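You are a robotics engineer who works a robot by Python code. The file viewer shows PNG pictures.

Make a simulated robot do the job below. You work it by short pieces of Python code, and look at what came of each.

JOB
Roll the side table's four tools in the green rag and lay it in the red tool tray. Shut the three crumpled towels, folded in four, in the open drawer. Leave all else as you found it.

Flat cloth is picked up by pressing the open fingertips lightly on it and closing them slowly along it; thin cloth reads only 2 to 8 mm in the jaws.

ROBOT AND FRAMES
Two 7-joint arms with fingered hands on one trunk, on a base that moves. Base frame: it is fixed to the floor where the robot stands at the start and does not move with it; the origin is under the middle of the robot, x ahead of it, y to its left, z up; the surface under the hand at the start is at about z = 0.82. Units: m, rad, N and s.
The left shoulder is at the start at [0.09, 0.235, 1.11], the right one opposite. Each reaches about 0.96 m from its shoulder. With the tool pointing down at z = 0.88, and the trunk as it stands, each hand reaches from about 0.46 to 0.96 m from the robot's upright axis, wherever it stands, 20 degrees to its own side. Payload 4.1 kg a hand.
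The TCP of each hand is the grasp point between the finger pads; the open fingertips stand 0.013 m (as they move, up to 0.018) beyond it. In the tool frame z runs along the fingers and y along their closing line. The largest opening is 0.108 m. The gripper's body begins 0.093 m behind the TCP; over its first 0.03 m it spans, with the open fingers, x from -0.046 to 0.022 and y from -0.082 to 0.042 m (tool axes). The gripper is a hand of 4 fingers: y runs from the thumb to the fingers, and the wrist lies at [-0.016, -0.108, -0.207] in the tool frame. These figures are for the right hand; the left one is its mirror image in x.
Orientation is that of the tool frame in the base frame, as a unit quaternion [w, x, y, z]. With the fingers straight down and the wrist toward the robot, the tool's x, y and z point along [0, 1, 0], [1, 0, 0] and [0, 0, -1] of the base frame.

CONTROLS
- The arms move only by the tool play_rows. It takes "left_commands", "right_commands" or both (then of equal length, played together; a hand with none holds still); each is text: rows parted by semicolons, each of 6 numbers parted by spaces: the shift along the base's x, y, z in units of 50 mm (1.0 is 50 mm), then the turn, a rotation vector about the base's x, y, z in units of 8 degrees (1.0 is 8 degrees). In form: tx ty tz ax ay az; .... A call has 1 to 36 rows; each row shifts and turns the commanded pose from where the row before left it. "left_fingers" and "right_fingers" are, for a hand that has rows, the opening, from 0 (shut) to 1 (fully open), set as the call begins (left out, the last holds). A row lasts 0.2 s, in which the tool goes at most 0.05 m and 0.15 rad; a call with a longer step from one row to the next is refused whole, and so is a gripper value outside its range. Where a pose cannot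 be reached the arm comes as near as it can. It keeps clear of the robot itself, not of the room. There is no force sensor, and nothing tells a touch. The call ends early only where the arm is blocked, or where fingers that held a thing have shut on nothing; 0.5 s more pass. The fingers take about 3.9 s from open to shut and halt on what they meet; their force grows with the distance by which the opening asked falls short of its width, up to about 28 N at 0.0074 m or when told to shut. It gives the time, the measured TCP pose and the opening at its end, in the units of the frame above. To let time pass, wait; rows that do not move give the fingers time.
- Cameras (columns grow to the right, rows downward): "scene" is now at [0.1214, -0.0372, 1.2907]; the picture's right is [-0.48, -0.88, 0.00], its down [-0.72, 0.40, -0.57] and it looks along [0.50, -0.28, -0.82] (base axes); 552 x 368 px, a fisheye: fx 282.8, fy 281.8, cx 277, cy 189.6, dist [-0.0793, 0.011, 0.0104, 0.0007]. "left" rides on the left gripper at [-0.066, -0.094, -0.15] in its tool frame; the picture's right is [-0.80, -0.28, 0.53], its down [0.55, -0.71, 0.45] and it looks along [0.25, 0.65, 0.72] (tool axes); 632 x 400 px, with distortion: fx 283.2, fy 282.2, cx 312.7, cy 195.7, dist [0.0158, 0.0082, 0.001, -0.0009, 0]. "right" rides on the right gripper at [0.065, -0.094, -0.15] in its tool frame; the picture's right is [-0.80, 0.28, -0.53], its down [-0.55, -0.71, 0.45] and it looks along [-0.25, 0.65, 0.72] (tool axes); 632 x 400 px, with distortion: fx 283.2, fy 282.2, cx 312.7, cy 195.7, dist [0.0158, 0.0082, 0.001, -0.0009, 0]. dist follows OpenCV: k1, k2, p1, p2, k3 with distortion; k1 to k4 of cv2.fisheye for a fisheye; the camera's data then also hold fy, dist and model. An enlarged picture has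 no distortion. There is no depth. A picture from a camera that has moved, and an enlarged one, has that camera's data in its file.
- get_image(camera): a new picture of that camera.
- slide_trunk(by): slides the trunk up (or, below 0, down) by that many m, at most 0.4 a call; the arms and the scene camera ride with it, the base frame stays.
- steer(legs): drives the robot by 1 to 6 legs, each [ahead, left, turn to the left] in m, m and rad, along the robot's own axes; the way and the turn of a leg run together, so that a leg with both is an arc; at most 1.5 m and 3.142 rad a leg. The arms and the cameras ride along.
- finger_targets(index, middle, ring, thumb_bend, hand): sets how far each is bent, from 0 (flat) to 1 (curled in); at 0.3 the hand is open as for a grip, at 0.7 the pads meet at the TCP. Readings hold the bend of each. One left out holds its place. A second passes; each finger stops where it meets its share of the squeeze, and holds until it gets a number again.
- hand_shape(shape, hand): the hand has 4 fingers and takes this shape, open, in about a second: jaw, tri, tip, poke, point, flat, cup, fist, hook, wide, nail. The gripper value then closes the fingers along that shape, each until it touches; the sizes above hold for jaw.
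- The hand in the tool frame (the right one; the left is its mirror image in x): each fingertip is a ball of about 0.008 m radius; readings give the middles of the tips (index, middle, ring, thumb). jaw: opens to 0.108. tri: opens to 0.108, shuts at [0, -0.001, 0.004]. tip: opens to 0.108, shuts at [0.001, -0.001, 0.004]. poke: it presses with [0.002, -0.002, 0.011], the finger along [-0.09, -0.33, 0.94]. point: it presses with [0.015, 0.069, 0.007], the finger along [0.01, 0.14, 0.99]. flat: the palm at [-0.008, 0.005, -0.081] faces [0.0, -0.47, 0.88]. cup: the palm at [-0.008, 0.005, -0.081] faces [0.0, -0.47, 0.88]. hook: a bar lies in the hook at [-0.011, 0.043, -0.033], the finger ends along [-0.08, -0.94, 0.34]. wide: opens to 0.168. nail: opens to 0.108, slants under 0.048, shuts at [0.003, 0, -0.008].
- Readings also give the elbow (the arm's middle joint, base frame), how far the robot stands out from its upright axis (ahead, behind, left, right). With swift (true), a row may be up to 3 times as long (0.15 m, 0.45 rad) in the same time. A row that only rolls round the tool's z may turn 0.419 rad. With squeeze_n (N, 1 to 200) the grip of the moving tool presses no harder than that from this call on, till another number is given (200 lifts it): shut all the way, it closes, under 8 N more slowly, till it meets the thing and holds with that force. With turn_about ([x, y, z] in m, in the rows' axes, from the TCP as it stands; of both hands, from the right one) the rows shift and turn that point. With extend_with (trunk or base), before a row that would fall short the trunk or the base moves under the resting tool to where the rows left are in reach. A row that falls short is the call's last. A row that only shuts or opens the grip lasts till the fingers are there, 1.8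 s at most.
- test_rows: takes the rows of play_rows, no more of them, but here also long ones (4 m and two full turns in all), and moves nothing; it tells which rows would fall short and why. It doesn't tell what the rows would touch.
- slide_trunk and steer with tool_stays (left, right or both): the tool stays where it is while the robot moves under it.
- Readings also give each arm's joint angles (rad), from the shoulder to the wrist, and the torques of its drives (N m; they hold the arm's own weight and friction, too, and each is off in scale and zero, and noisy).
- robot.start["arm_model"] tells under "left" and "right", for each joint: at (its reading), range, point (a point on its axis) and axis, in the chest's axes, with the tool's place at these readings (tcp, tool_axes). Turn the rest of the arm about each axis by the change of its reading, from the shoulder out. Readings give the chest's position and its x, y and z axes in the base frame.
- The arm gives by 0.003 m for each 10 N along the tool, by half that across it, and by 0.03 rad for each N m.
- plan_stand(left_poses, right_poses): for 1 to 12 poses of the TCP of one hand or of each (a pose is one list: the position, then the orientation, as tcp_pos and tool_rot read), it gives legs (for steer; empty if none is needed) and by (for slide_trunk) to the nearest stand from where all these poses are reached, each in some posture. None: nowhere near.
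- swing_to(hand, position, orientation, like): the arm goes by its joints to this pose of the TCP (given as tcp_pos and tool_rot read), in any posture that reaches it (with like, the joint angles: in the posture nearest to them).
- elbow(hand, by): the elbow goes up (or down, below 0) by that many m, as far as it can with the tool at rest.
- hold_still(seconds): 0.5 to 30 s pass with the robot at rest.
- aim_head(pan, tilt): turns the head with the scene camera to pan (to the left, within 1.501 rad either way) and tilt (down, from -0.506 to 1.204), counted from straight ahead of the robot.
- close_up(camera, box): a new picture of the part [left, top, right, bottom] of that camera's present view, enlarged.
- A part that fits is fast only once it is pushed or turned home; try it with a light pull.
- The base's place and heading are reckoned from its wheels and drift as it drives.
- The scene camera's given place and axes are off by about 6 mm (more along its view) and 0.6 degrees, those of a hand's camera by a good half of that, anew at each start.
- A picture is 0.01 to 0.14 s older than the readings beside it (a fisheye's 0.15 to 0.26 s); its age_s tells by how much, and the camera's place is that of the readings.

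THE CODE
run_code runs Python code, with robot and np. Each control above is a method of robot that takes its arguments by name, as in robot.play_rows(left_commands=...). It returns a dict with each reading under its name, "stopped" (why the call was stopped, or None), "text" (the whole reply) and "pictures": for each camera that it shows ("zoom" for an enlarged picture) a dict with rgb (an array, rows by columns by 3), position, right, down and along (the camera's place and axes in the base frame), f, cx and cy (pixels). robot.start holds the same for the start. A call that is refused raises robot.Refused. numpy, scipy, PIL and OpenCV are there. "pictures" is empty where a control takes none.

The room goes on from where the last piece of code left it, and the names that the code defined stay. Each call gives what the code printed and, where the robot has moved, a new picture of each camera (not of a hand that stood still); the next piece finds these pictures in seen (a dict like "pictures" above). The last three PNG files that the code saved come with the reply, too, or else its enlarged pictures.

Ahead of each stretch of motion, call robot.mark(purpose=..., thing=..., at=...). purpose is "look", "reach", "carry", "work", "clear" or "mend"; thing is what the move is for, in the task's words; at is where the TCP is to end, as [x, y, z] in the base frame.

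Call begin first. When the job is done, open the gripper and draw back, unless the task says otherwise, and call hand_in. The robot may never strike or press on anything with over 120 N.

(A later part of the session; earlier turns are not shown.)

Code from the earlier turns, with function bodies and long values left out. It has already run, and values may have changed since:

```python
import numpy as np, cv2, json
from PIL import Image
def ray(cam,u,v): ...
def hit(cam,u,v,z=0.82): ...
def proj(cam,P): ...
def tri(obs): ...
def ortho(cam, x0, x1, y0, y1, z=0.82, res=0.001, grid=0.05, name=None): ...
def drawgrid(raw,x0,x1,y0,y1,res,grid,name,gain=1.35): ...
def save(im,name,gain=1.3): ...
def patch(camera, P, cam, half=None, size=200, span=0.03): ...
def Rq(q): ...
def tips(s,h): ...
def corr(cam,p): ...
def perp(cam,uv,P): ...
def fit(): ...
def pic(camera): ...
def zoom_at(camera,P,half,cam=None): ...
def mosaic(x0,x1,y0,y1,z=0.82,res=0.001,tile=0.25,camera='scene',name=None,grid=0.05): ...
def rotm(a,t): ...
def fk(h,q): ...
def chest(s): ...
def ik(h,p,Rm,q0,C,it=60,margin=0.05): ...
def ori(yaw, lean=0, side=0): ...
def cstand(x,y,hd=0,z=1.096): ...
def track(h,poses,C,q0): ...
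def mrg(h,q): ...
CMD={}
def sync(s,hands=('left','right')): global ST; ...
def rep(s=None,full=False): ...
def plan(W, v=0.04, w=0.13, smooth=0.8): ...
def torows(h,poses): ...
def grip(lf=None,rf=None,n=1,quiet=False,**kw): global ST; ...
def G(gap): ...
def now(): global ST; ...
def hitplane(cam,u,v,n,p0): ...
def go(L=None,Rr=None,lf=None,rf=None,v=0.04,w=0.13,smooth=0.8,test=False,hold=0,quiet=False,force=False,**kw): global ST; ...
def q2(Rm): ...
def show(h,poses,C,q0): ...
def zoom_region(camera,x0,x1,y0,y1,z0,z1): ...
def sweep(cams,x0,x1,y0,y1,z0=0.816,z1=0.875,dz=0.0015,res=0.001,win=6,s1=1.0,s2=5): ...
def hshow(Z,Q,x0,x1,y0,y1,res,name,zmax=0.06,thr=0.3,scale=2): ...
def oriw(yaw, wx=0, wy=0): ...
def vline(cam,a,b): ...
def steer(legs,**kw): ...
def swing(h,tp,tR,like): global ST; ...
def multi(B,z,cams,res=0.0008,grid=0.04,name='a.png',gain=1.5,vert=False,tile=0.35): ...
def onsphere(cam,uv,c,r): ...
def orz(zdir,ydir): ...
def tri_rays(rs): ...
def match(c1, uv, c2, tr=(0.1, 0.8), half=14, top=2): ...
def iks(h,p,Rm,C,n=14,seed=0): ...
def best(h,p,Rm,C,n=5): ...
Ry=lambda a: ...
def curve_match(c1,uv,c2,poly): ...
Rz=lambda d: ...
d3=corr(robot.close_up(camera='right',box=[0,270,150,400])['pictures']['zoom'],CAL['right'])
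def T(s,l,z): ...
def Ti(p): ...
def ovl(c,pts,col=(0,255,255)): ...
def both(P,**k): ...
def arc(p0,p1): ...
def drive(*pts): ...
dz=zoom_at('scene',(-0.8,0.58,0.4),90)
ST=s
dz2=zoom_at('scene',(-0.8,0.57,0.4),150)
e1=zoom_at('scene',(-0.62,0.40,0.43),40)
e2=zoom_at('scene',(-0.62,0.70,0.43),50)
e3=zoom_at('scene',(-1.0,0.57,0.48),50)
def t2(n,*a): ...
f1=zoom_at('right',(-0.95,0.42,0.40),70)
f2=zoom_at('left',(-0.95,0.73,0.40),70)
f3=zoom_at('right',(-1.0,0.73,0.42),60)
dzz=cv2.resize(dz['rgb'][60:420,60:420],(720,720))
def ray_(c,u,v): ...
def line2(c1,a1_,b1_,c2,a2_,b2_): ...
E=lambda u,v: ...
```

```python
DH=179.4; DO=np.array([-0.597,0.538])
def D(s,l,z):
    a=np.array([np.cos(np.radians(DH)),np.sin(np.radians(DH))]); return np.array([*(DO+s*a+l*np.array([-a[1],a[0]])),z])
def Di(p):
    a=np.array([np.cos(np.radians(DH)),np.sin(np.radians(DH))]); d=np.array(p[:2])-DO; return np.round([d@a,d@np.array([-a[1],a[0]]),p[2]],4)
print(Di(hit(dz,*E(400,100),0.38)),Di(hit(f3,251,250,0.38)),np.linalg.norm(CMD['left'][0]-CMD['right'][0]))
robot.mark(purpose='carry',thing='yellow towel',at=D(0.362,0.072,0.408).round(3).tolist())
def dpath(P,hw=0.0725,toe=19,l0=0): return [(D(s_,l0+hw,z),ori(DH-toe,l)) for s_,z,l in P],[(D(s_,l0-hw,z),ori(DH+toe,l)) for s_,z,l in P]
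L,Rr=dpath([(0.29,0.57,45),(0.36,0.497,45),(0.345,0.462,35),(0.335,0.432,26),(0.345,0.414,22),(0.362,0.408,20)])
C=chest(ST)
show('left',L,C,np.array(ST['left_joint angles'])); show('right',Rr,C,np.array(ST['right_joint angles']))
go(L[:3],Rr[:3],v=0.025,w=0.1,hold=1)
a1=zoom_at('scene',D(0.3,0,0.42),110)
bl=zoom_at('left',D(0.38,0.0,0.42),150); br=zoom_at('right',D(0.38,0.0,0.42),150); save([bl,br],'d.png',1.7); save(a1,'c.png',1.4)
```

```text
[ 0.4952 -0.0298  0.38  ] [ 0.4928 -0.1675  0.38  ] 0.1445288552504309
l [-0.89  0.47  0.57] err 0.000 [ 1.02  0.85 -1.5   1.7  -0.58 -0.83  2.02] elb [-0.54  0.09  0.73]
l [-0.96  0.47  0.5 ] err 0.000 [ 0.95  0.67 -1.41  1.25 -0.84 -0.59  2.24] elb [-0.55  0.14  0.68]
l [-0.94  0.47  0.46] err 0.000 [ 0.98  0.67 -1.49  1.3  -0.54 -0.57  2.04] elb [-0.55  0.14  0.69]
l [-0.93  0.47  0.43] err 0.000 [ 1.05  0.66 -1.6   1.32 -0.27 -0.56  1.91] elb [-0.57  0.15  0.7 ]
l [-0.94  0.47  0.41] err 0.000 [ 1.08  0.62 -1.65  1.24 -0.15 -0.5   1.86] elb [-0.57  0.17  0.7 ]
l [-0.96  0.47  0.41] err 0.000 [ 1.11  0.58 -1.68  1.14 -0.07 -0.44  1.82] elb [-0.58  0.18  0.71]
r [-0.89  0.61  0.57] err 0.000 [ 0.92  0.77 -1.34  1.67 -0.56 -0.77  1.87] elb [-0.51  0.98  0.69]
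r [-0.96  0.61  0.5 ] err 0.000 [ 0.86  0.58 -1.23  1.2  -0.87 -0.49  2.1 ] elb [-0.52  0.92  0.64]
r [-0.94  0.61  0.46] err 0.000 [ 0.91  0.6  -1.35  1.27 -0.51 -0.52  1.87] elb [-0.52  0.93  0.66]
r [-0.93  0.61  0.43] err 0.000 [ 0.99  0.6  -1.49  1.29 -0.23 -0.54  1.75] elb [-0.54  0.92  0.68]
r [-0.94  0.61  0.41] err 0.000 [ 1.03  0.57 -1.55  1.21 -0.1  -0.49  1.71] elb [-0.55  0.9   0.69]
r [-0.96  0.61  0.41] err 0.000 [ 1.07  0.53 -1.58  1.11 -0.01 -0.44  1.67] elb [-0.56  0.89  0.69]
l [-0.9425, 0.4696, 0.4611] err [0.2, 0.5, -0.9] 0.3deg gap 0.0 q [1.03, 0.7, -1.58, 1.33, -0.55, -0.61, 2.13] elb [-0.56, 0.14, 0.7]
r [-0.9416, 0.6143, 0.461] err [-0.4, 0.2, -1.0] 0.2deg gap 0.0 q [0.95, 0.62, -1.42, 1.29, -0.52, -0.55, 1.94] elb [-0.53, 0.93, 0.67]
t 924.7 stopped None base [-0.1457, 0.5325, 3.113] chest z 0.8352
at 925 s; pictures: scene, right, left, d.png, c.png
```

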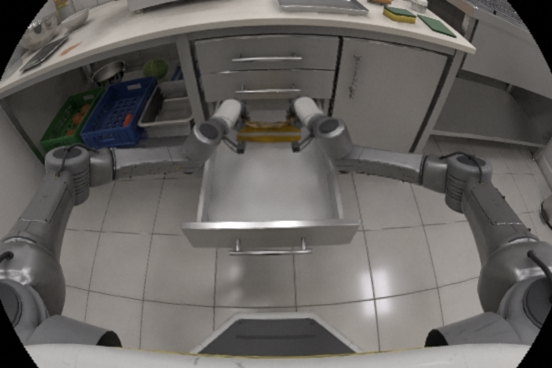

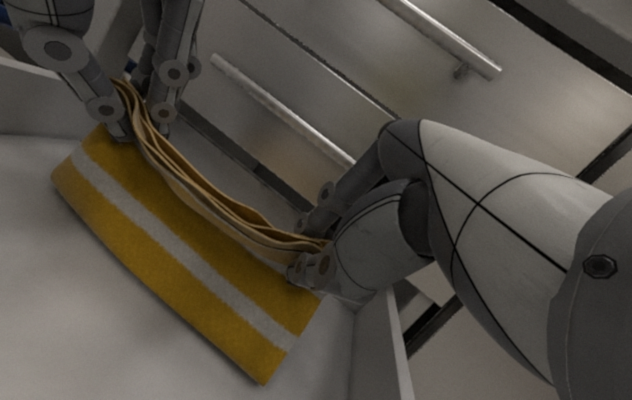

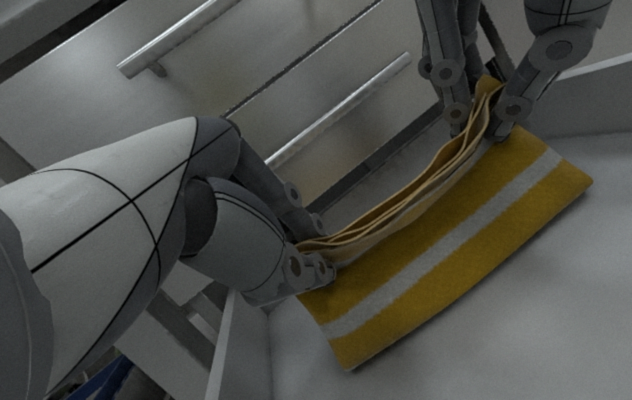

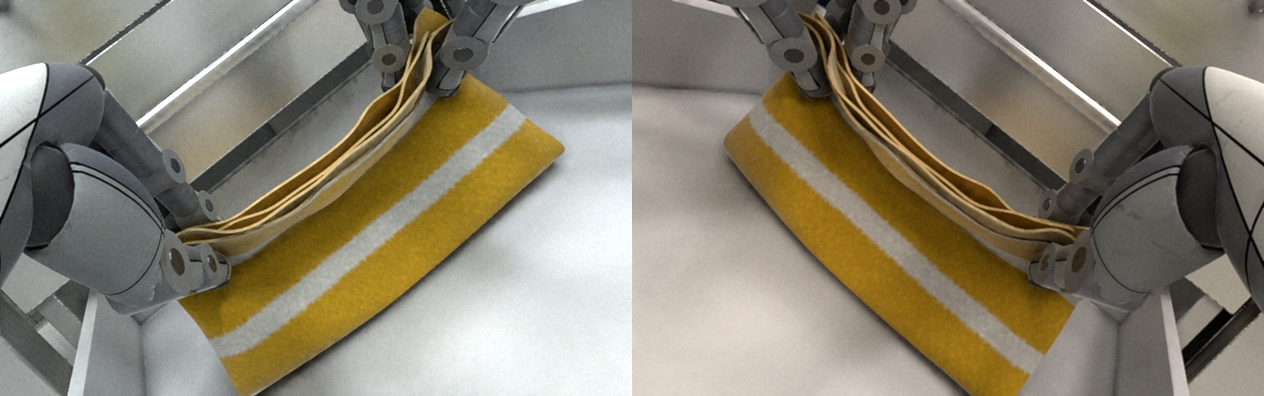

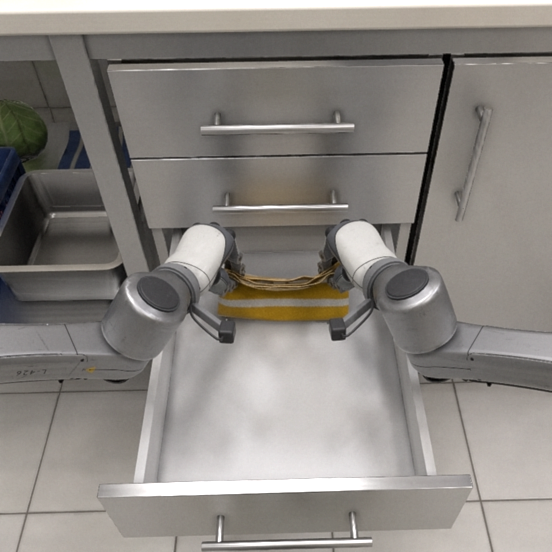

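```python
print(Di(tri([(bl,565,150),(pic('right'),263,386)])[0]))
go(L[3:],Rr[3:],v=0.015,w=0.1,hold=1)
bl=zoom_at('left',D(0.38,0.0,0.40),150); br=zoom_at('right',D(0.38,0.0,0.40),150); save([bl,br],'d.png',1.7)
a1=zoom_at('scene',D(0.4,0,0.40),55); save(a1,'c.png',1.4)
```

```text
[ 0.3178 -0.0994  0.3877]
l [-0.9597, 0.4699, 0.4069] err [0.0, 0.6, -1.1] 0.3deg gap 0.0 q [1.15, 0.6, -1.76, 1.17, -0.12, -0.45, 1.95] elb [-0.59, 0.18, 0.72]
r [-0.9582, 0.614, 0.4076] err [0.0, -0.3, -0.4] 0.2deg gap 0.0 q [1.11, 0.55, -1.66, 1.14, -0.05, -0.44, 1.78] elb [-0.57, 0.89, 0.7]
t 926.8 stopped None base [-0.1456, 0.5325, 3.113] chest z 0.8359
at 927 s; pictures: scene, right, left, d.png, c.png
```

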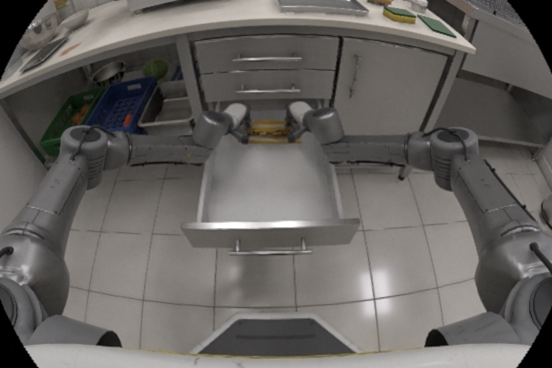

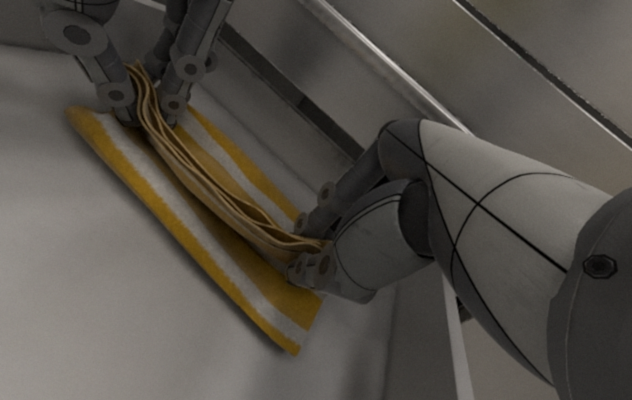

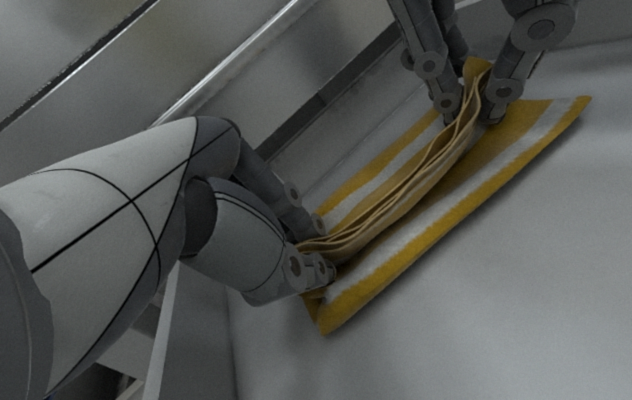

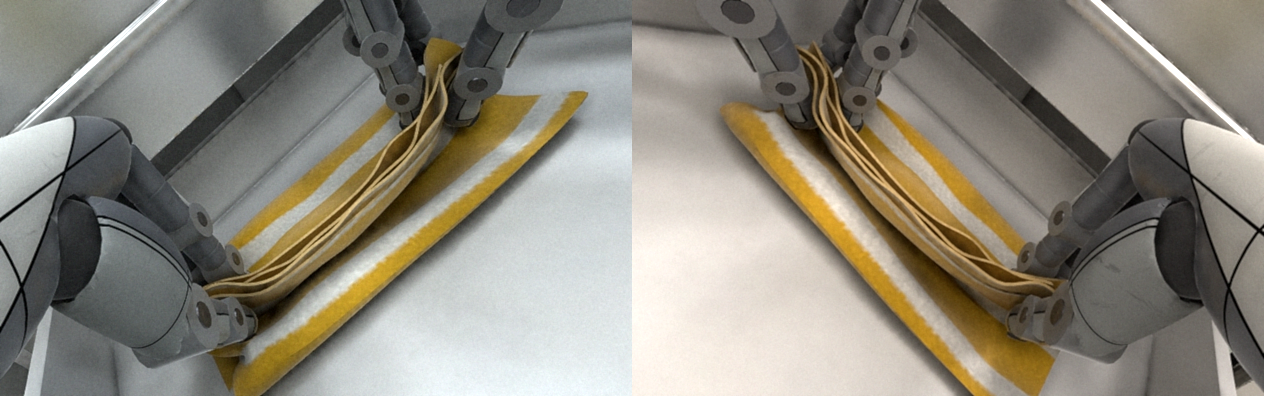

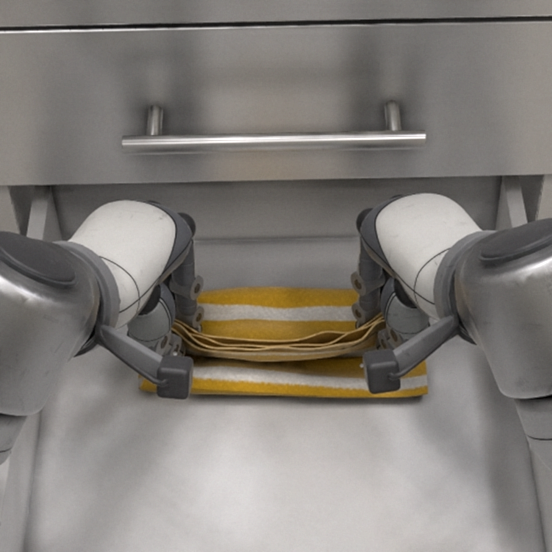

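```python
robot.mark(purpose='mend',thing='yellow towel',at=D(0.272,0.072,0.41).round(3).tolist())
print(Di(hit(a1,275,288,0.395)))
L,Rr=dpath([(0.335,0.432,22),(0.30,0.432,24),(0.277,0.415,24),(0.272,0.409,23)])
go(L,Rr,v=0.015,w=0.1,hold=1)
bl=zoom_at('left',D(0.32,0.0,0.40),150); br=zoom_at('right',D(0.32,0.0,0.40),150); save([bl,br],'d.png',1.7)
a1=zoom_at('scene',D(0.35,0,0.40),55); save(a1,'c.png',1.4)
```

```text
[0.4188 0.0046 0.395 ]
l [-0.8691, 0.4696, 0.4083] err [0.6, 1.2, -0.7] 0.2deg gap 0.0 q [1.08, 0.73, -1.75, 1.53, -0.27, -0.72, 2.0] elb [-0.56, 0.13, 0.72]
r [-0.868, 0.6135, 0.4079] err [0.2, 0.2, -1.1] 0.3deg gap 0.0 q [1.0, 0.68, -1.62, 1.51, -0.24, -0.7, 1.84] elb [-0.53, 0.95, 0.69]
t 929.5 stopped None base [-0.1457, 0.5325, 3.113] chest z 0.8364
at 929 s; pictures: scene, right, left, d.png, c.png
```

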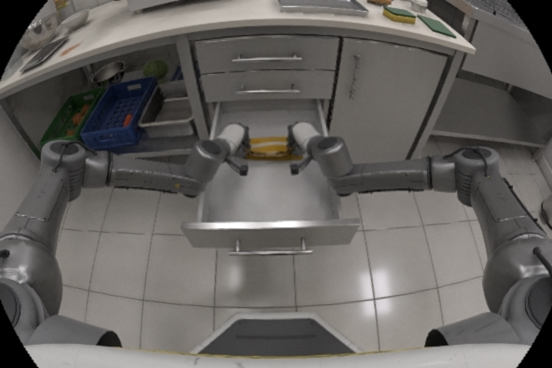

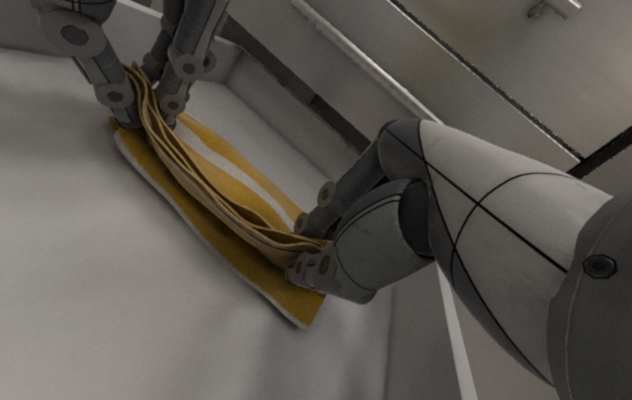

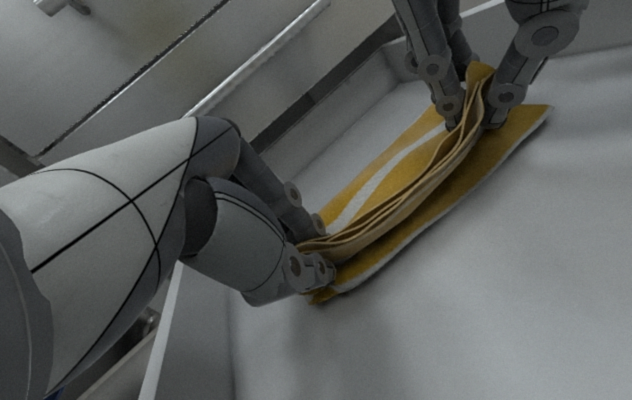

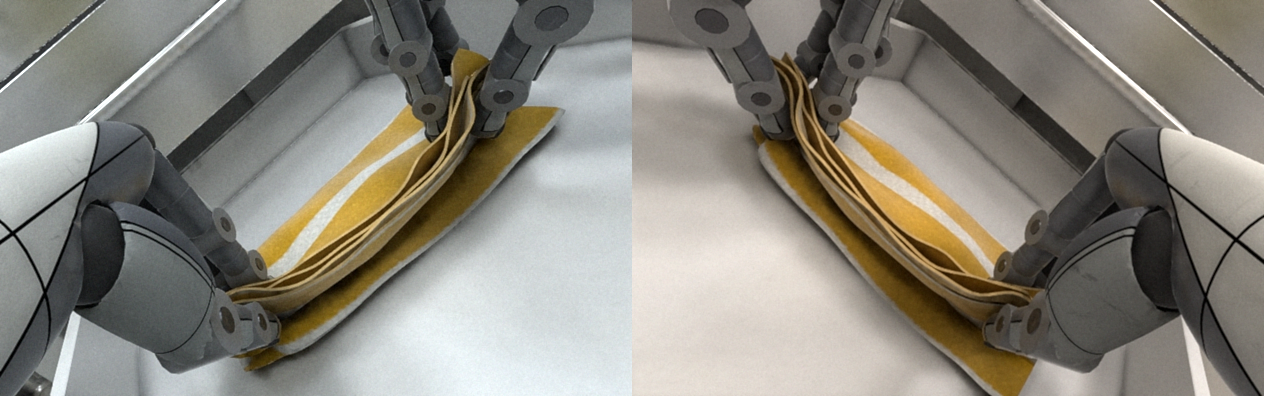

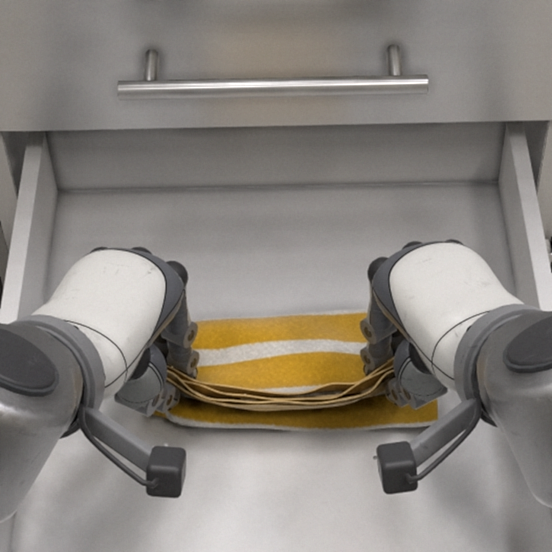

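```python
L,Rr=dpath([(0.30,0.46,32),(0.35,0.51,45),(0.375,0.525,50)])
go(L,Rr,v=0.02,w=0.1,hold=3)
bl=zoom_at('left',D(0.39,0.0,0.46),150); br=zoom_at('right',D(0.39,0.0,0.46),150); save([bl,br],'d.png',1.7)
a1=zoom_at('scene',D(0.38,0,0.46),55); save(a1,'c.png',1.4)
```

```text
l [-0.9724, 0.4697, 0.524] err [0.3, 0.3, -1.0] 0.1deg gap 0.0 q [1.02, 0.69, -1.49, 1.24, -0.92, -0.66, 2.39] elb [-0.56, 0.14, 0.7]
r [-0.9712, 0.6146, 0.5244] err [0.0, 0.2, -0.6] 0.2deg gap 0.0 q [0.92, 0.61, -1.26, 1.2, -0.98, -0.53, 2.26] elb [-0.53, 0.93, 0.66]
t 933.3 stopped None base [-0.1457, 0.5325, 3.113] chest z 0.836
at 934 s; pictures: scene, right, left, d.png, c.png
```

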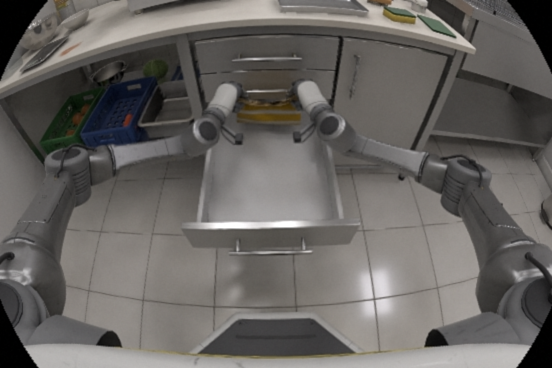

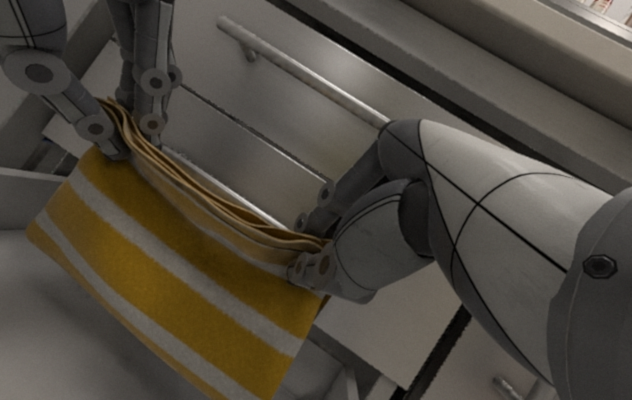

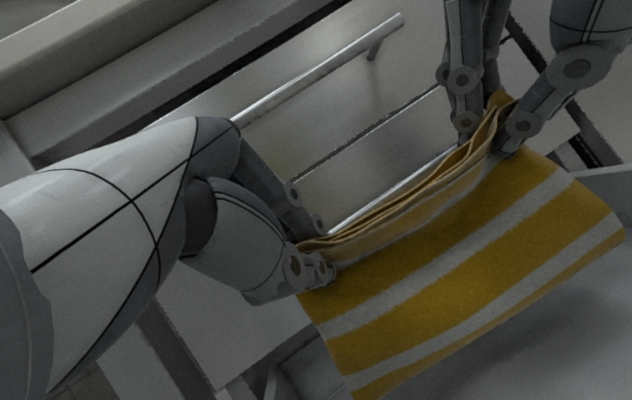

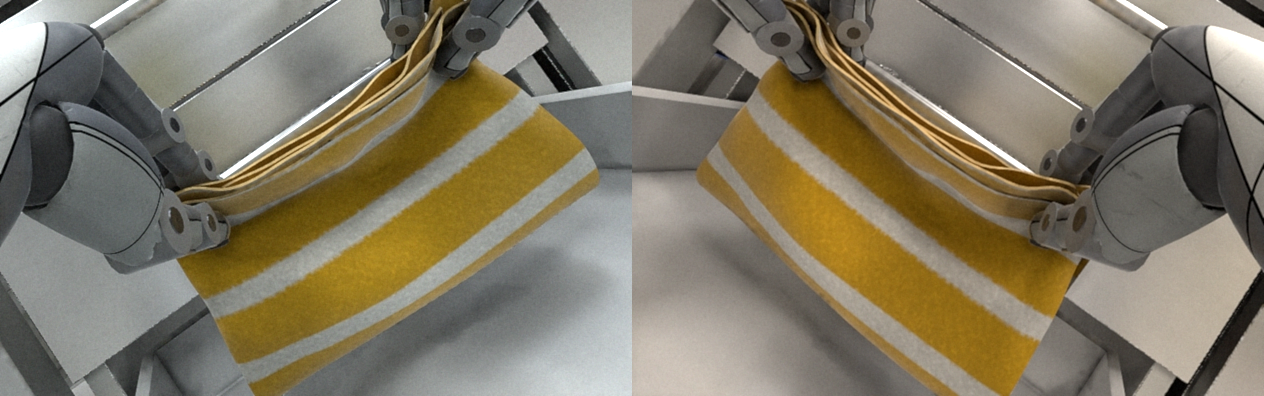

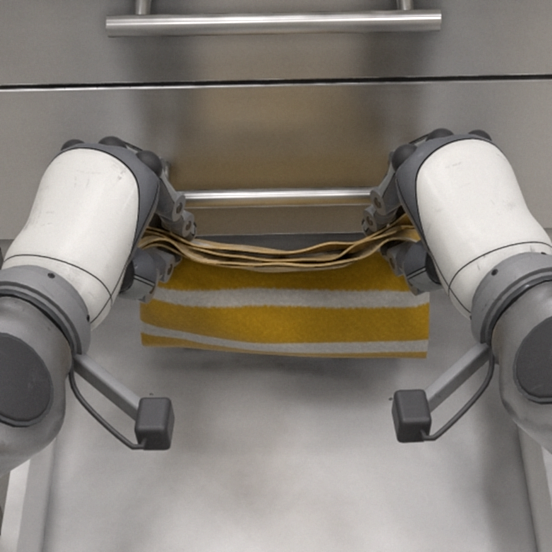

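```python
print(Di(tri([(bl,598,180),(a1,427,358)])[0]),Di(tri([(br,698-632,182),(a1,141,345)])[0]))
robot.mark(purpose='carry',thing='yellow towel',at=D(0.256,0.072,0.415).round(3).tolist())
L,Rr=dpath([(0.372,0.507,50),(0.342,0.487,45),(0.306,0.462,37),(0.277,0.437,30),(0.256,0.416,24)])
go(L,Rr,v=0.018,w=0.1,hold=1)
bl=zoom_at('left',D(0.30,0.0,0.40),150); br=zoom_at('right',D(0.30,0.0,0.40),150); save([bl,br],'d.png',1.7)
a1=zoom_at('scene',D(0.32,0,0.40),55); save(a1,'c.png',1.4)
```

```text
[ 0.369  -0.1017  0.4188] [0.3977 0.1085 0.4113]
l [-0.8532, 0.4693, 0.4149] err [0.5, 1.1, -1.1] 0.3deg gap 0.0 q [1.05, 0.76, -1.72, 1.6, -0.3, -0.76, 1.98] elb [-0.56, 0.12, 0.71]
r [-0.8522, 0.6131, 0.4164] err [0.0, -0.1, 0.4] 0.3deg gap 0.0 q [0.96, 0.71, -1.57, 1.58, -0.26, -0.74, 1.8] elb [-0.52, 0.96, 0.68]
t 936.7 stopped None base [-0.1457, 0.5325, 3.113] chest z 0.8364
at 937 s; pictures: scene, right, left, d.png, c.png
```

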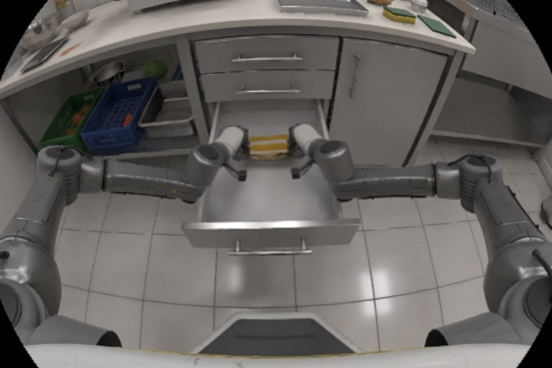

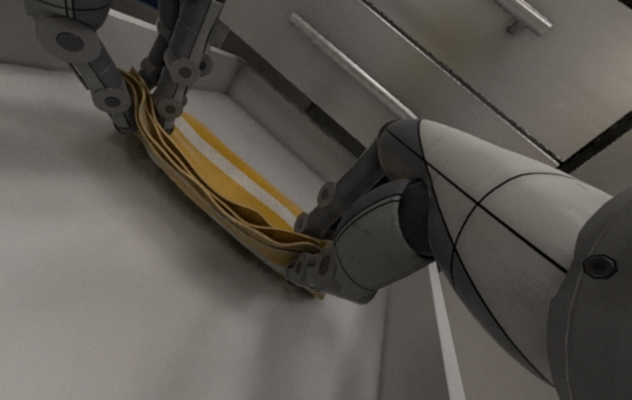

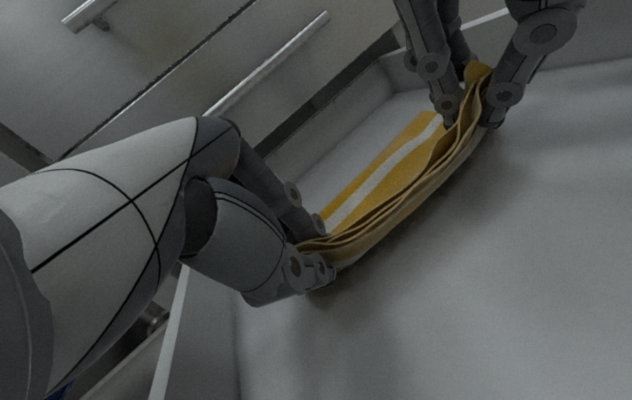

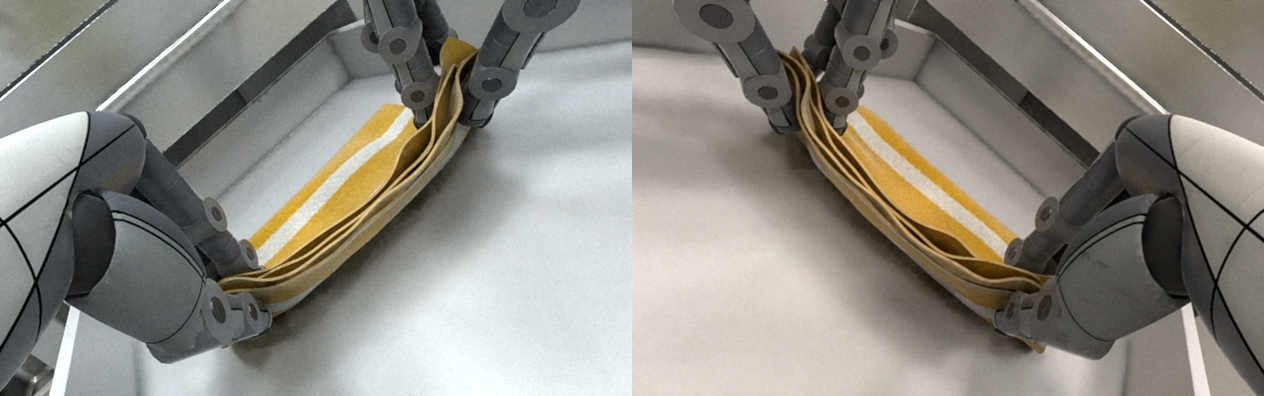

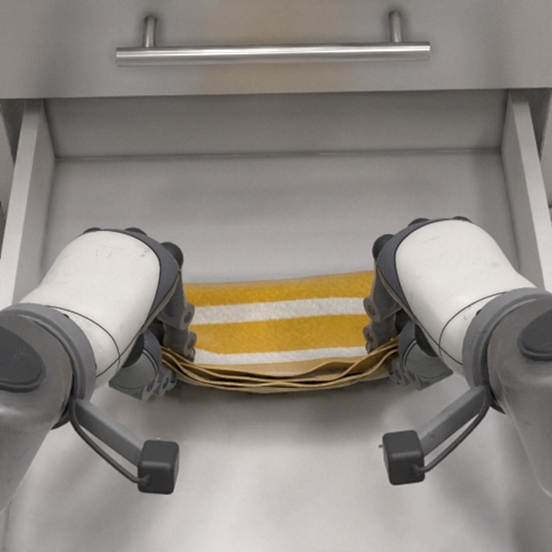

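```python
L,Rr=dpath([(0.251,0.408,24)]); go(L,Rr,v=0.01,quiet=True)
robot.mark(purpose='clear',thing='yellow towel',at=D(0.23,0.075,0.46).round(3).tolist())
grip(lf=G(0.022),rf=G(0.022),quiet=True)
L,Rr=dpath([(0.232,0.409,24),(0.212,0.418,23),(0.215,0.46,20)]); go(L,Rr,v=0.014,hold=1)
bl=zoom_at('left',D(0.29,0.0,0.39),130); br=zoom_at('right',D(0.29,0.0,0.39),130); save([bl,br],'d.png',1.7)
a1=zoom_at('scene',D(0.32,0,0.40),55); save(a1,'c.png',1.4)
```

```text
l [-0.8127, 0.4686, 0.4595] err [0.0, 0.8, -0.5] 0.3deg gap 0.0213 q [1.15, 0.84, -1.78, 1.85, -0.13, -0.9, 1.89] elb [-0.56, 0.1, 0.76]
r [-0.8115, 0.6129, 0.4608] err [-0.3, 0.2, 0.8] 0.3deg gap 0.0213 q [1.04, 0.8, -1.62, 1.84, -0.08, -0.9, 1.72] elb [-0.53, 0.98, 0.72]
t 941.0 stopped None base [-0.1456, 0.5325, 3.113] chest z 0.836
at 941 s; pictures: scene, right, left, d.png, c.png
```

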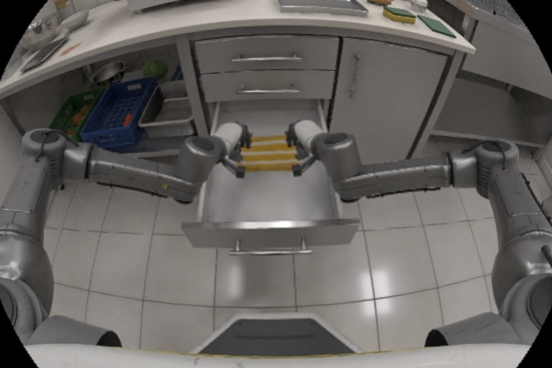

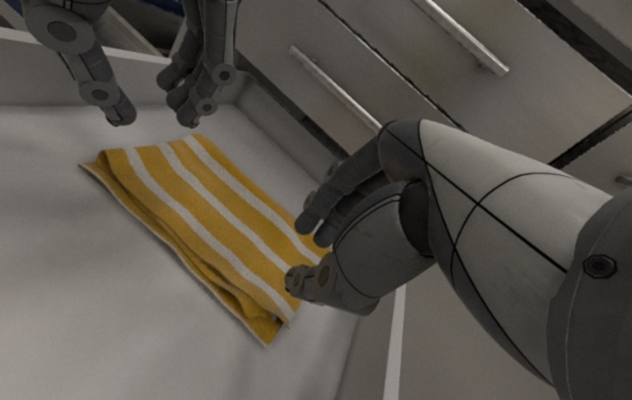

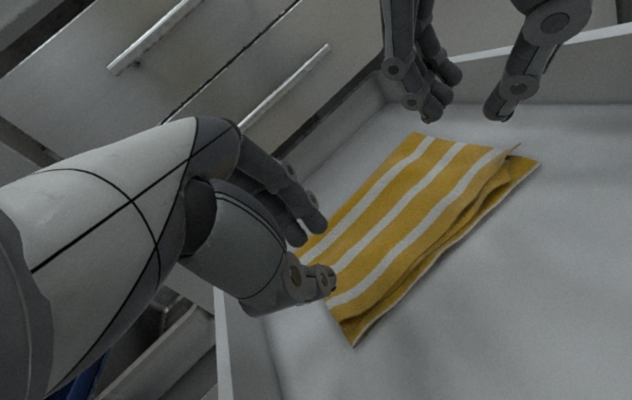

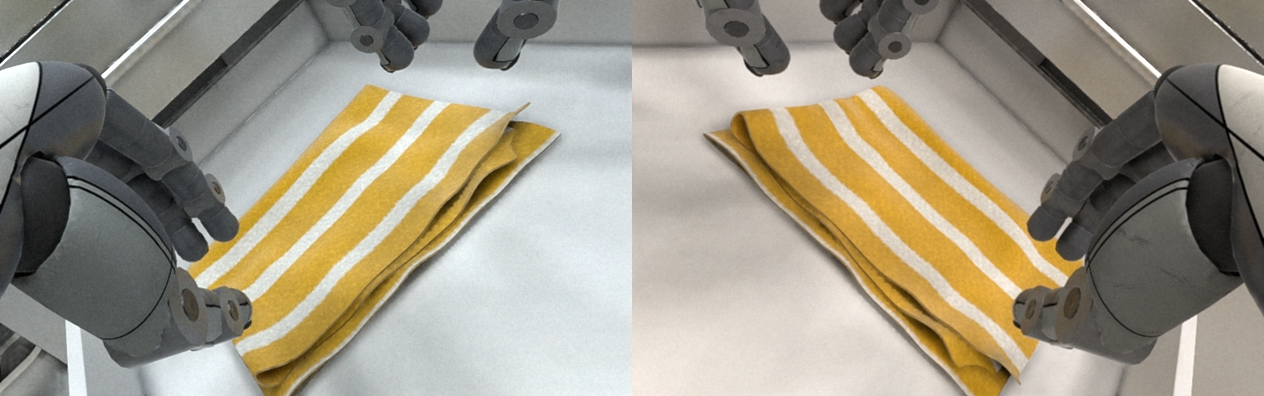

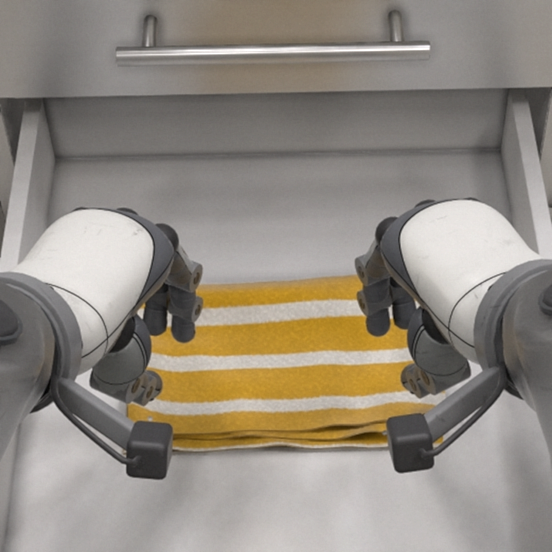

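```python
cl=pic('left'); cr=pic('right'); o=632
for n,ob in [('bottom near R',[(bl,560,132),(cr,267,347)]),('top near R',[(bl,530,103),(br,1020-o,385)]),('bottom near L',[(cl,354,347),(br,703-o,133)])]:
    r=tri(ob); print(n,Di(r[0]),r[1])
print('spine far R',[Di(hit(bl,366,85,z)) for z in (0.385,0.39,0.395,0.40,0.405)])
print('spine far L',[Di(hit(br,880-o,87,z)) for z in (0.385,0.39,0.395,0.40,0.405)])
st=[(395,95),(385,115),(350,138),(310,170),(275,205),(240,245),(205,280)]
for uv in [(220,316),(270,314),(320,310),(355,307)]:
    r=curve_match(a1,uv,bl,st); print('stripe3',Di(r[0]),r[1])
st=[(500,115),(470,135),(440,165),(395,220),(350,265),(310,310),(275,335),(245,348)]
for uv in [(180,408),(230,406),(280,405),(330,402),(380,399)]:
    r=curve_match(a1,uv,bl,st); print('stripe1',Di(r[0]),r[1])
print(Di(hit(a1,275,281,0.395)))
```

```text
bottom near R [ 0.2035 -0.0991  0.3827] [0.0002, 0.0002]
top near R [ 0.2186 -0.104   0.3946] [0.0003, 0.0003]
bottom near L [0.2049 0.0999 0.3799] [0.0001, 0.0001]
spine far R [array([ 0.3615, -0.1079,  0.385 ]), array([ 0.3533, -0.1034,  0.39  ]), array([ 0.3451, -0.099 ,  0.395 ]), array([ 0.337 , -0.0946,  0.4   ]), array([ 0.3288, -0.0901,  0.405 ])]
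spine far L [array([0.3382, 0.1076, 0.385 ]), array([0.3308, 0.1032, 0.39  ]), array([0.3233, 0.0988, 0.395 ]), array([0.3159, 0.0943, 0.4   ]), array([0.3084, 0.0899, 0.405 ])]
stripe3 [0.3066 0.0422 0.397 ] [0.0, 0.0]
stripe3 [0.3029 0.0082 0.402 ] [0.0002, 0.0002]
stripe3 [ 0.3123 -0.0247  0.395 ] [0.0, 0.0]
stripe3 [ 0.3255 -0.0496  0.384 ] [0.0, 0.0]
stripe1 [0.2573 0.0707 0.361 ] [0.0001, 0.0001]
stripe1 [0.2876 0.039  0.326 ] [0.0, 0.0]
stripe1 [0.26   0.0037 0.358 ] [0.0, 0.0]
stripe1 [ 0.2713 -0.0312  0.348 ] [0.0, 0.0]
stripe1 [ 0.2347 -0.0615  0.392 ] [0.0, 0.0]
[0.3408 0.0049 0.395 ]
at 941 s; pictures: none, as the robot has not moved
```

```python
robot.mark(purpose='reach',thing='red towel',at=[0.61,0.15,0.84])
go([(D(0.17,0.14,0.56),ori(DH-20,22)),(D(0.15,0.19,0.63),ori(DH-22,22))],[(D(0.17,-0.14,0.56),ori(DH+20,22)),(D(0.15,-0.19,0.63),ori(DH+22,22))],v=0.035,quiet=True)
YEL=zoom_at('scene',D(0.25,0,0.40),100); save(YEL,'c.png',1.3)
s=robot.slide_trunk(by=0.38); sync(s,['left','right']); ST=s
s=robot.aim_head(pan=0,tilt=0.8); ST=s
drive((-0.22,0.15,88),(-0.17,-0.03,-3.8))
m=mosaic(0.2,0.9,-0.9,0.35,z=0.82,res=0.0014,camera='scene',name='d.png',grid=0.05)
```

```text
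[[-0.2535, 0.3512, -1.5771], [-0.0932, -0.1864, -1.6022]]
l [0.4319, 0.0924, 1.009] err [0.0, 0.0, 0.0] 0.0deg gap 0.0213 q [1.34, 1.4, -1.78, 2.32, -0.02, -0.75, 1.77] elb [0.17, 0.49, 1.28]
r [0.3894, -0.2851, 1.0095] err [0.0, 0.0, 0.0] 0.0deg gap 0.0213 q [1.21, 1.34, -1.6, 2.31, 0.07, -0.78, 1.64] elb [0.04, -0.62, 1.25]
t 958.4 stopped None base [-0.1829, -0.0276, -0.13] chest z 1.2157
at 958 s; pictures: scene, right, left, c.png, d.png
```

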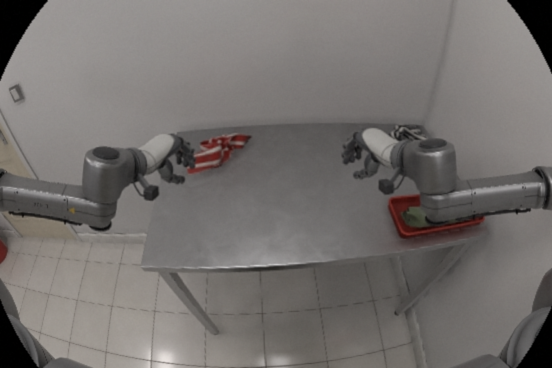

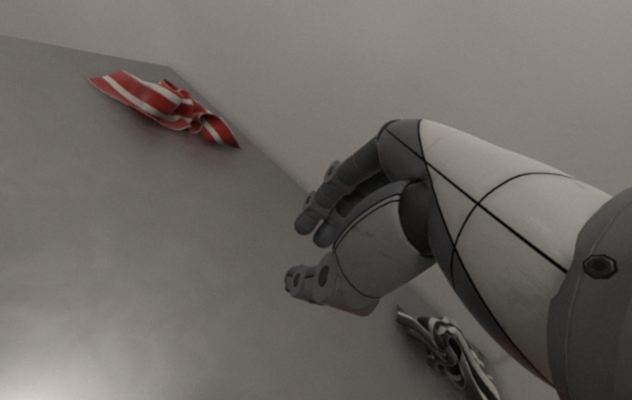

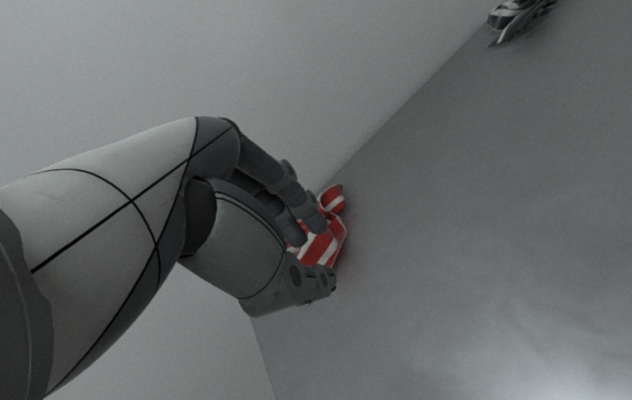

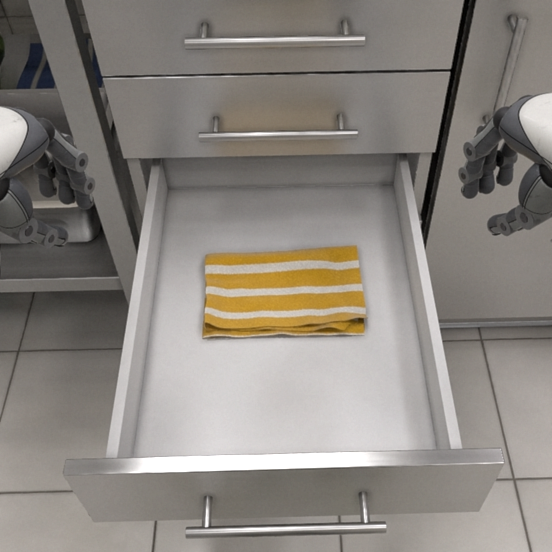

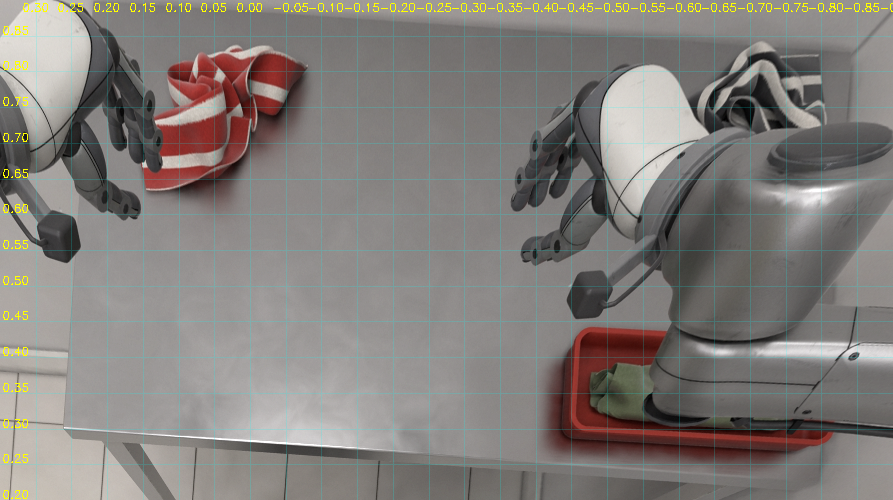

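```python
a1=zoom_at('scene',(0.72,0.05,0.84),42); br=zoom_at('right',(0.72,0.05,0.84),70); bl=zoom_at('left',(0.72,0.05,0.84),60)
save(a1,'c.png',1.6); save([br,bl],'d.png',1.8); save(d3,'e.png',1.6)
```

```text
at 958 s; pictures: c.png, d.png, e.png
```

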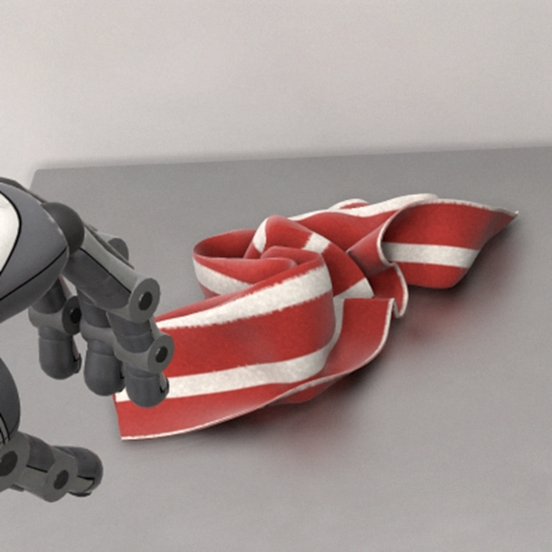

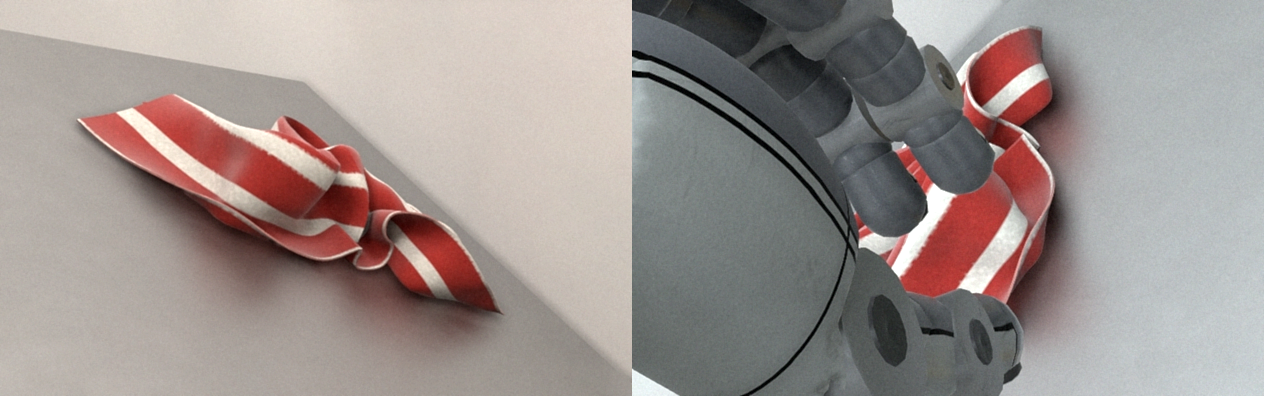

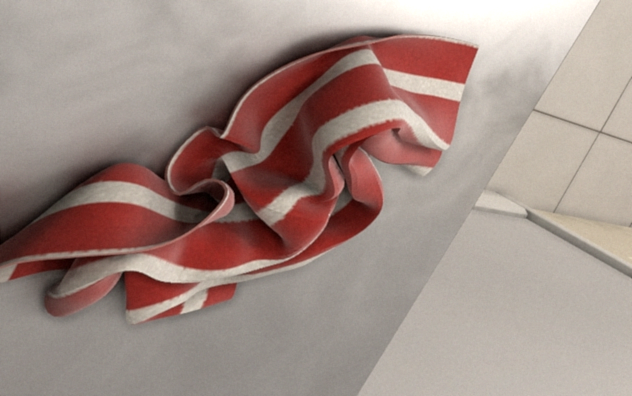

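```python
a2=zoom_at('scene',(0.77,-0.04,0.85),16); b2=zoom_at('right',(0.77,-0.04,0.85),28); c2=zoom_at('left',(0.77,-0.04,0.85),24)
save(a2,'c.png',1.8); save([b2,c2],'d.png',2.0)
o=632
print(tri([(a1,517,213),(br,501,313),(bl,1039-o,28)]))
print('stripe end up',tri([(a1,479,251),(br,458,302),(bl,1043-o,63)])); print('stripe end low',tri([(a1,469,268),(br,436,298),(bl,1048-o,79)]))
le=[(501,313),(490,285),(470,255),(440,222),(415,212),(390,211)]
for uv in [(495,208),(470,204),(445,202),(420,203)]: print('long',curve_match(a1,uv,br,le))
print('A',tri([(a1,122,438),(br,78,120)]))
```

```text
(array([ 0.79072163, -0.07899791,  0.83156603]), [0.0001, 0.0011, 0.001])
stripe end up (array([ 0.7619461 , -0.05554844,  0.82851188]), [0.002, 0.001, 0.0013])
stripe end low (array([ 0.74639799, -0.04715207,  0.82780555]), [0.0005, 0.0003, 0.0006])
long (array([ 0.749, -0.065,  0.866]), [0.0, 0.0], array([482., 273.]))
long (array([ 0.747, -0.051,  0.872]), [0.0, 0.0], array([469., 254.]))
long (array([ 0.752, -0.037,  0.871]), [0.0, 0.0], array([458., 241.]))
long (array([ 0.746, -0.023,  0.876]), [0.0, 0.0], array([441., 223.]))
A (array([0.62892421, 0.14336232, 0.82614016]), [0.0002, 0.0002])
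at 958 s; pictures: c.png, d.png
```

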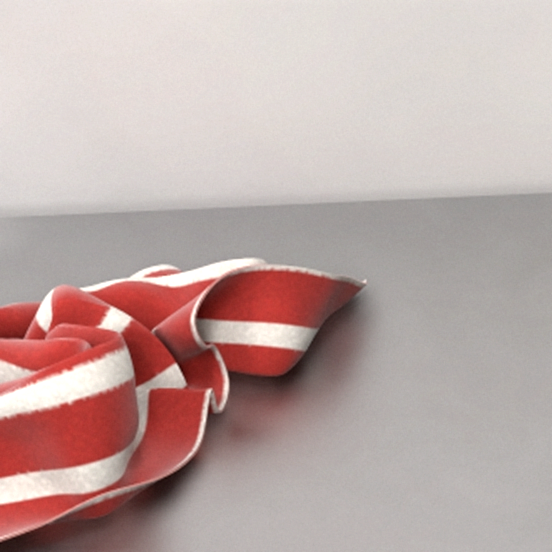

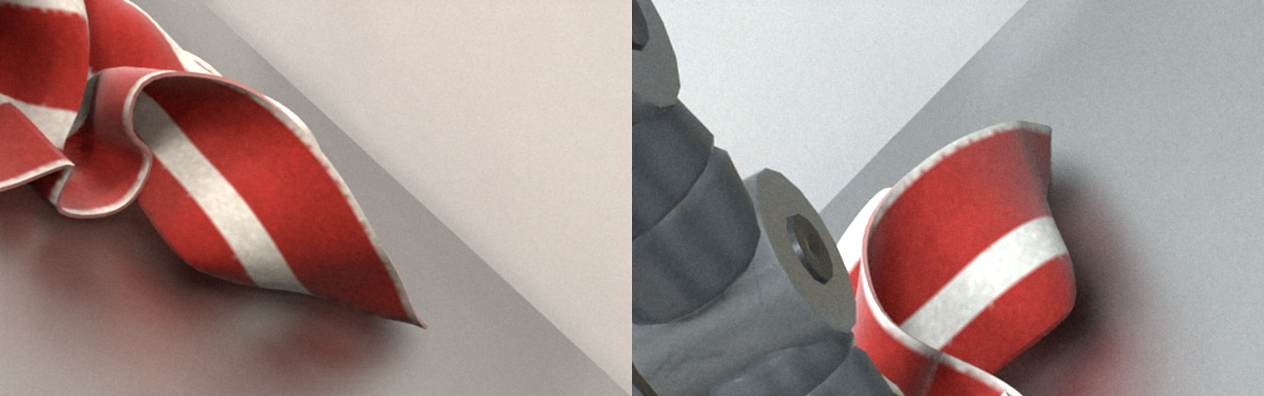

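```python
lc=[(1051-o,128),(1025-o,124),(1000-o,127),(975-o,134),(950-o,149),(920-o,168),(895-o,190),(877-o,213),(868-o,240),(868-o,275),(878-o,305)]
lb=[(424,327),(405,298),(385,255),(360,210),(335,175),(310,140),(285,112),(255,92),(215,77),(170,73),(140,85),(128,115)]
for uv in lb[:10]: print(uv,curve_match(b2,uv,c2,lc),curve_match(b2,uv,a2,[(366,282),(350,281),(330,276),(290,268),(250,267),(225,274),(205,295),(195,320)]))
print(tri([(a2,366,282),(b2,424,327),(c2,1051-o,128)]))
print(tri([(a2,319,329),(b2,308,293),(c2,1051-o,216)]),tri([(a2,305,351),(b2,257,286),(c2,1066-o,254)]))
print('wall',hit(a2,100,213,0.82),hit(a2,500,196,0.82))
```

```text
(424, 327) (array([ 0.912, -0.042,  0.769]), [0.0, 0.0], array([245., 302.])) (array([ 0.796, -0.079,  0.828]), [0.0, 0.0], array([365., 282.]))
(405, 298) (array([ 0.78 , -0.075,  0.84 ]), [0.0, 0.0], array([408., 126.])) (array([ 0.784, -0.073,  0.837]), [0.0, 0.0], array([353., 281.]))
(385, 255) (array([ 0.771, -0.066,  0.851]), [0.0, 0.0], array([379., 126.])) (array([ 0.754, -0.072,  0.859]), [0.0, 0.0], array([352., 281.]))
(360, 210) (array([ 0.763, -0.055,  0.86 ]), [0.0, 0.0], array([346., 133.])) (array([ 0.744, -0.063,  0.87 ]), [0.0, 0.0], array([332., 277.]))
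(335, 175) (array([ 0.76 , -0.045,  0.865]), [0.0, 0.0], array([313., 152.])) (array([ 0.755, -0.046,  0.867]), [0.0, 0.0], array([296., 269.]))
(310, 140) (array([ 0.766, -0.03 ,  0.865]), [0.0002, 0.0002], array([263., 190.])) (array([ 0.749, -0.038,  0.874]), [0.0, 0.0], array([276., 268.]))
(285, 112) (array([ 0.748, -0.028,  0.875]), [0.0007, 0.0007], array([269., 185.])) (array([ 0.748, -0.028,  0.876]), [0.0, 0.0], array([254., 267.]))
(255, 92) (array([ 0.727, -0.027,  0.884]), [0.0, 0.0], array([287., 169.])) (array([ 0.747, -0.018,  0.875]), [0.0, 0.0], array([233., 272.]))
(215, 77) (array([ 0.691, -0.033,  0.896]), [0.0, 0.0], array([353., 131.])) (array([ 0.739, -0.01 ,  0.874]), [0.0001, 0.0001], array([215., 285.]))
(170, 73) (array([ 0.668, -0.035,  0.901]), [0.0, 0.0], array([406., 126.])) (array([ 0.73 , -0.003,  0.87 ]), [0.0, 0.0], array([201., 305.]))
(array([ 0.79156688, -0.08025499,  0.83070847]), [0.0008, 0.0004, 0.0005])
(array([ 0.76075866, -0.05513893,  0.82953136]), [0.001, 0.0005, 0.0009]) (array([ 0.74597292, -0.04717695,  0.82820205]), [0.0006, 0.0003, 0.0006])
wall [0.88778292 0.05061103 0.82      ] [ 0.8728635  -0.15542763  0.82      ]
at 958 s; pictures: none, as the robot has not moved
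```

```python
for bx,by,bh in [(-0.12,0.10,8),(-0.12,0.15,0),(-0.15,0.12,5)]:
    C=cstand(bx,by,np.radians(bh),1.215)
    print((bx,by,bh),[best('right',np.array([0.66,0.12,0.832]),ori(y,0),C) for y in (-40,-25,-10,0)],[best('right',np.array([0.52,0.0,1.33]),ori(y,25),C) for y in (0,45,90)])
print(curve_match(br,(120,113),a1,[(122,438),(114,395)]))
```

```text
(-0.12, 0.1, 8) [(0.51, -0.09), (0.65, -0.13), (0.81, -0.16), (0.93, -0.17)] [(0.25, -0.33), (0.39, -0.36), (0.4, -0.3)]
(-0.12, 0.15, 0) [(0.59, -0.07), (0.72, -0.1), (0.82, -0.13), (0.86, -0.15)] [(0.32, -0.32), (0.5, -0.33), (0.33, -0.26)]
(-0.15, 0.12, 5) [(0.62, -0.05), (0.75, -0.09), (0.83, -0.13), (0.88, -0.14)] [(0.36, -0.33), (0.53, -0.34), (0.34, -0.27)]
(array([0.66 , 0.149, 0.829]), [0.0001, 0.0001], array([114., 396.]))
at 958 s; pictures: none, as the robot has not moved
```

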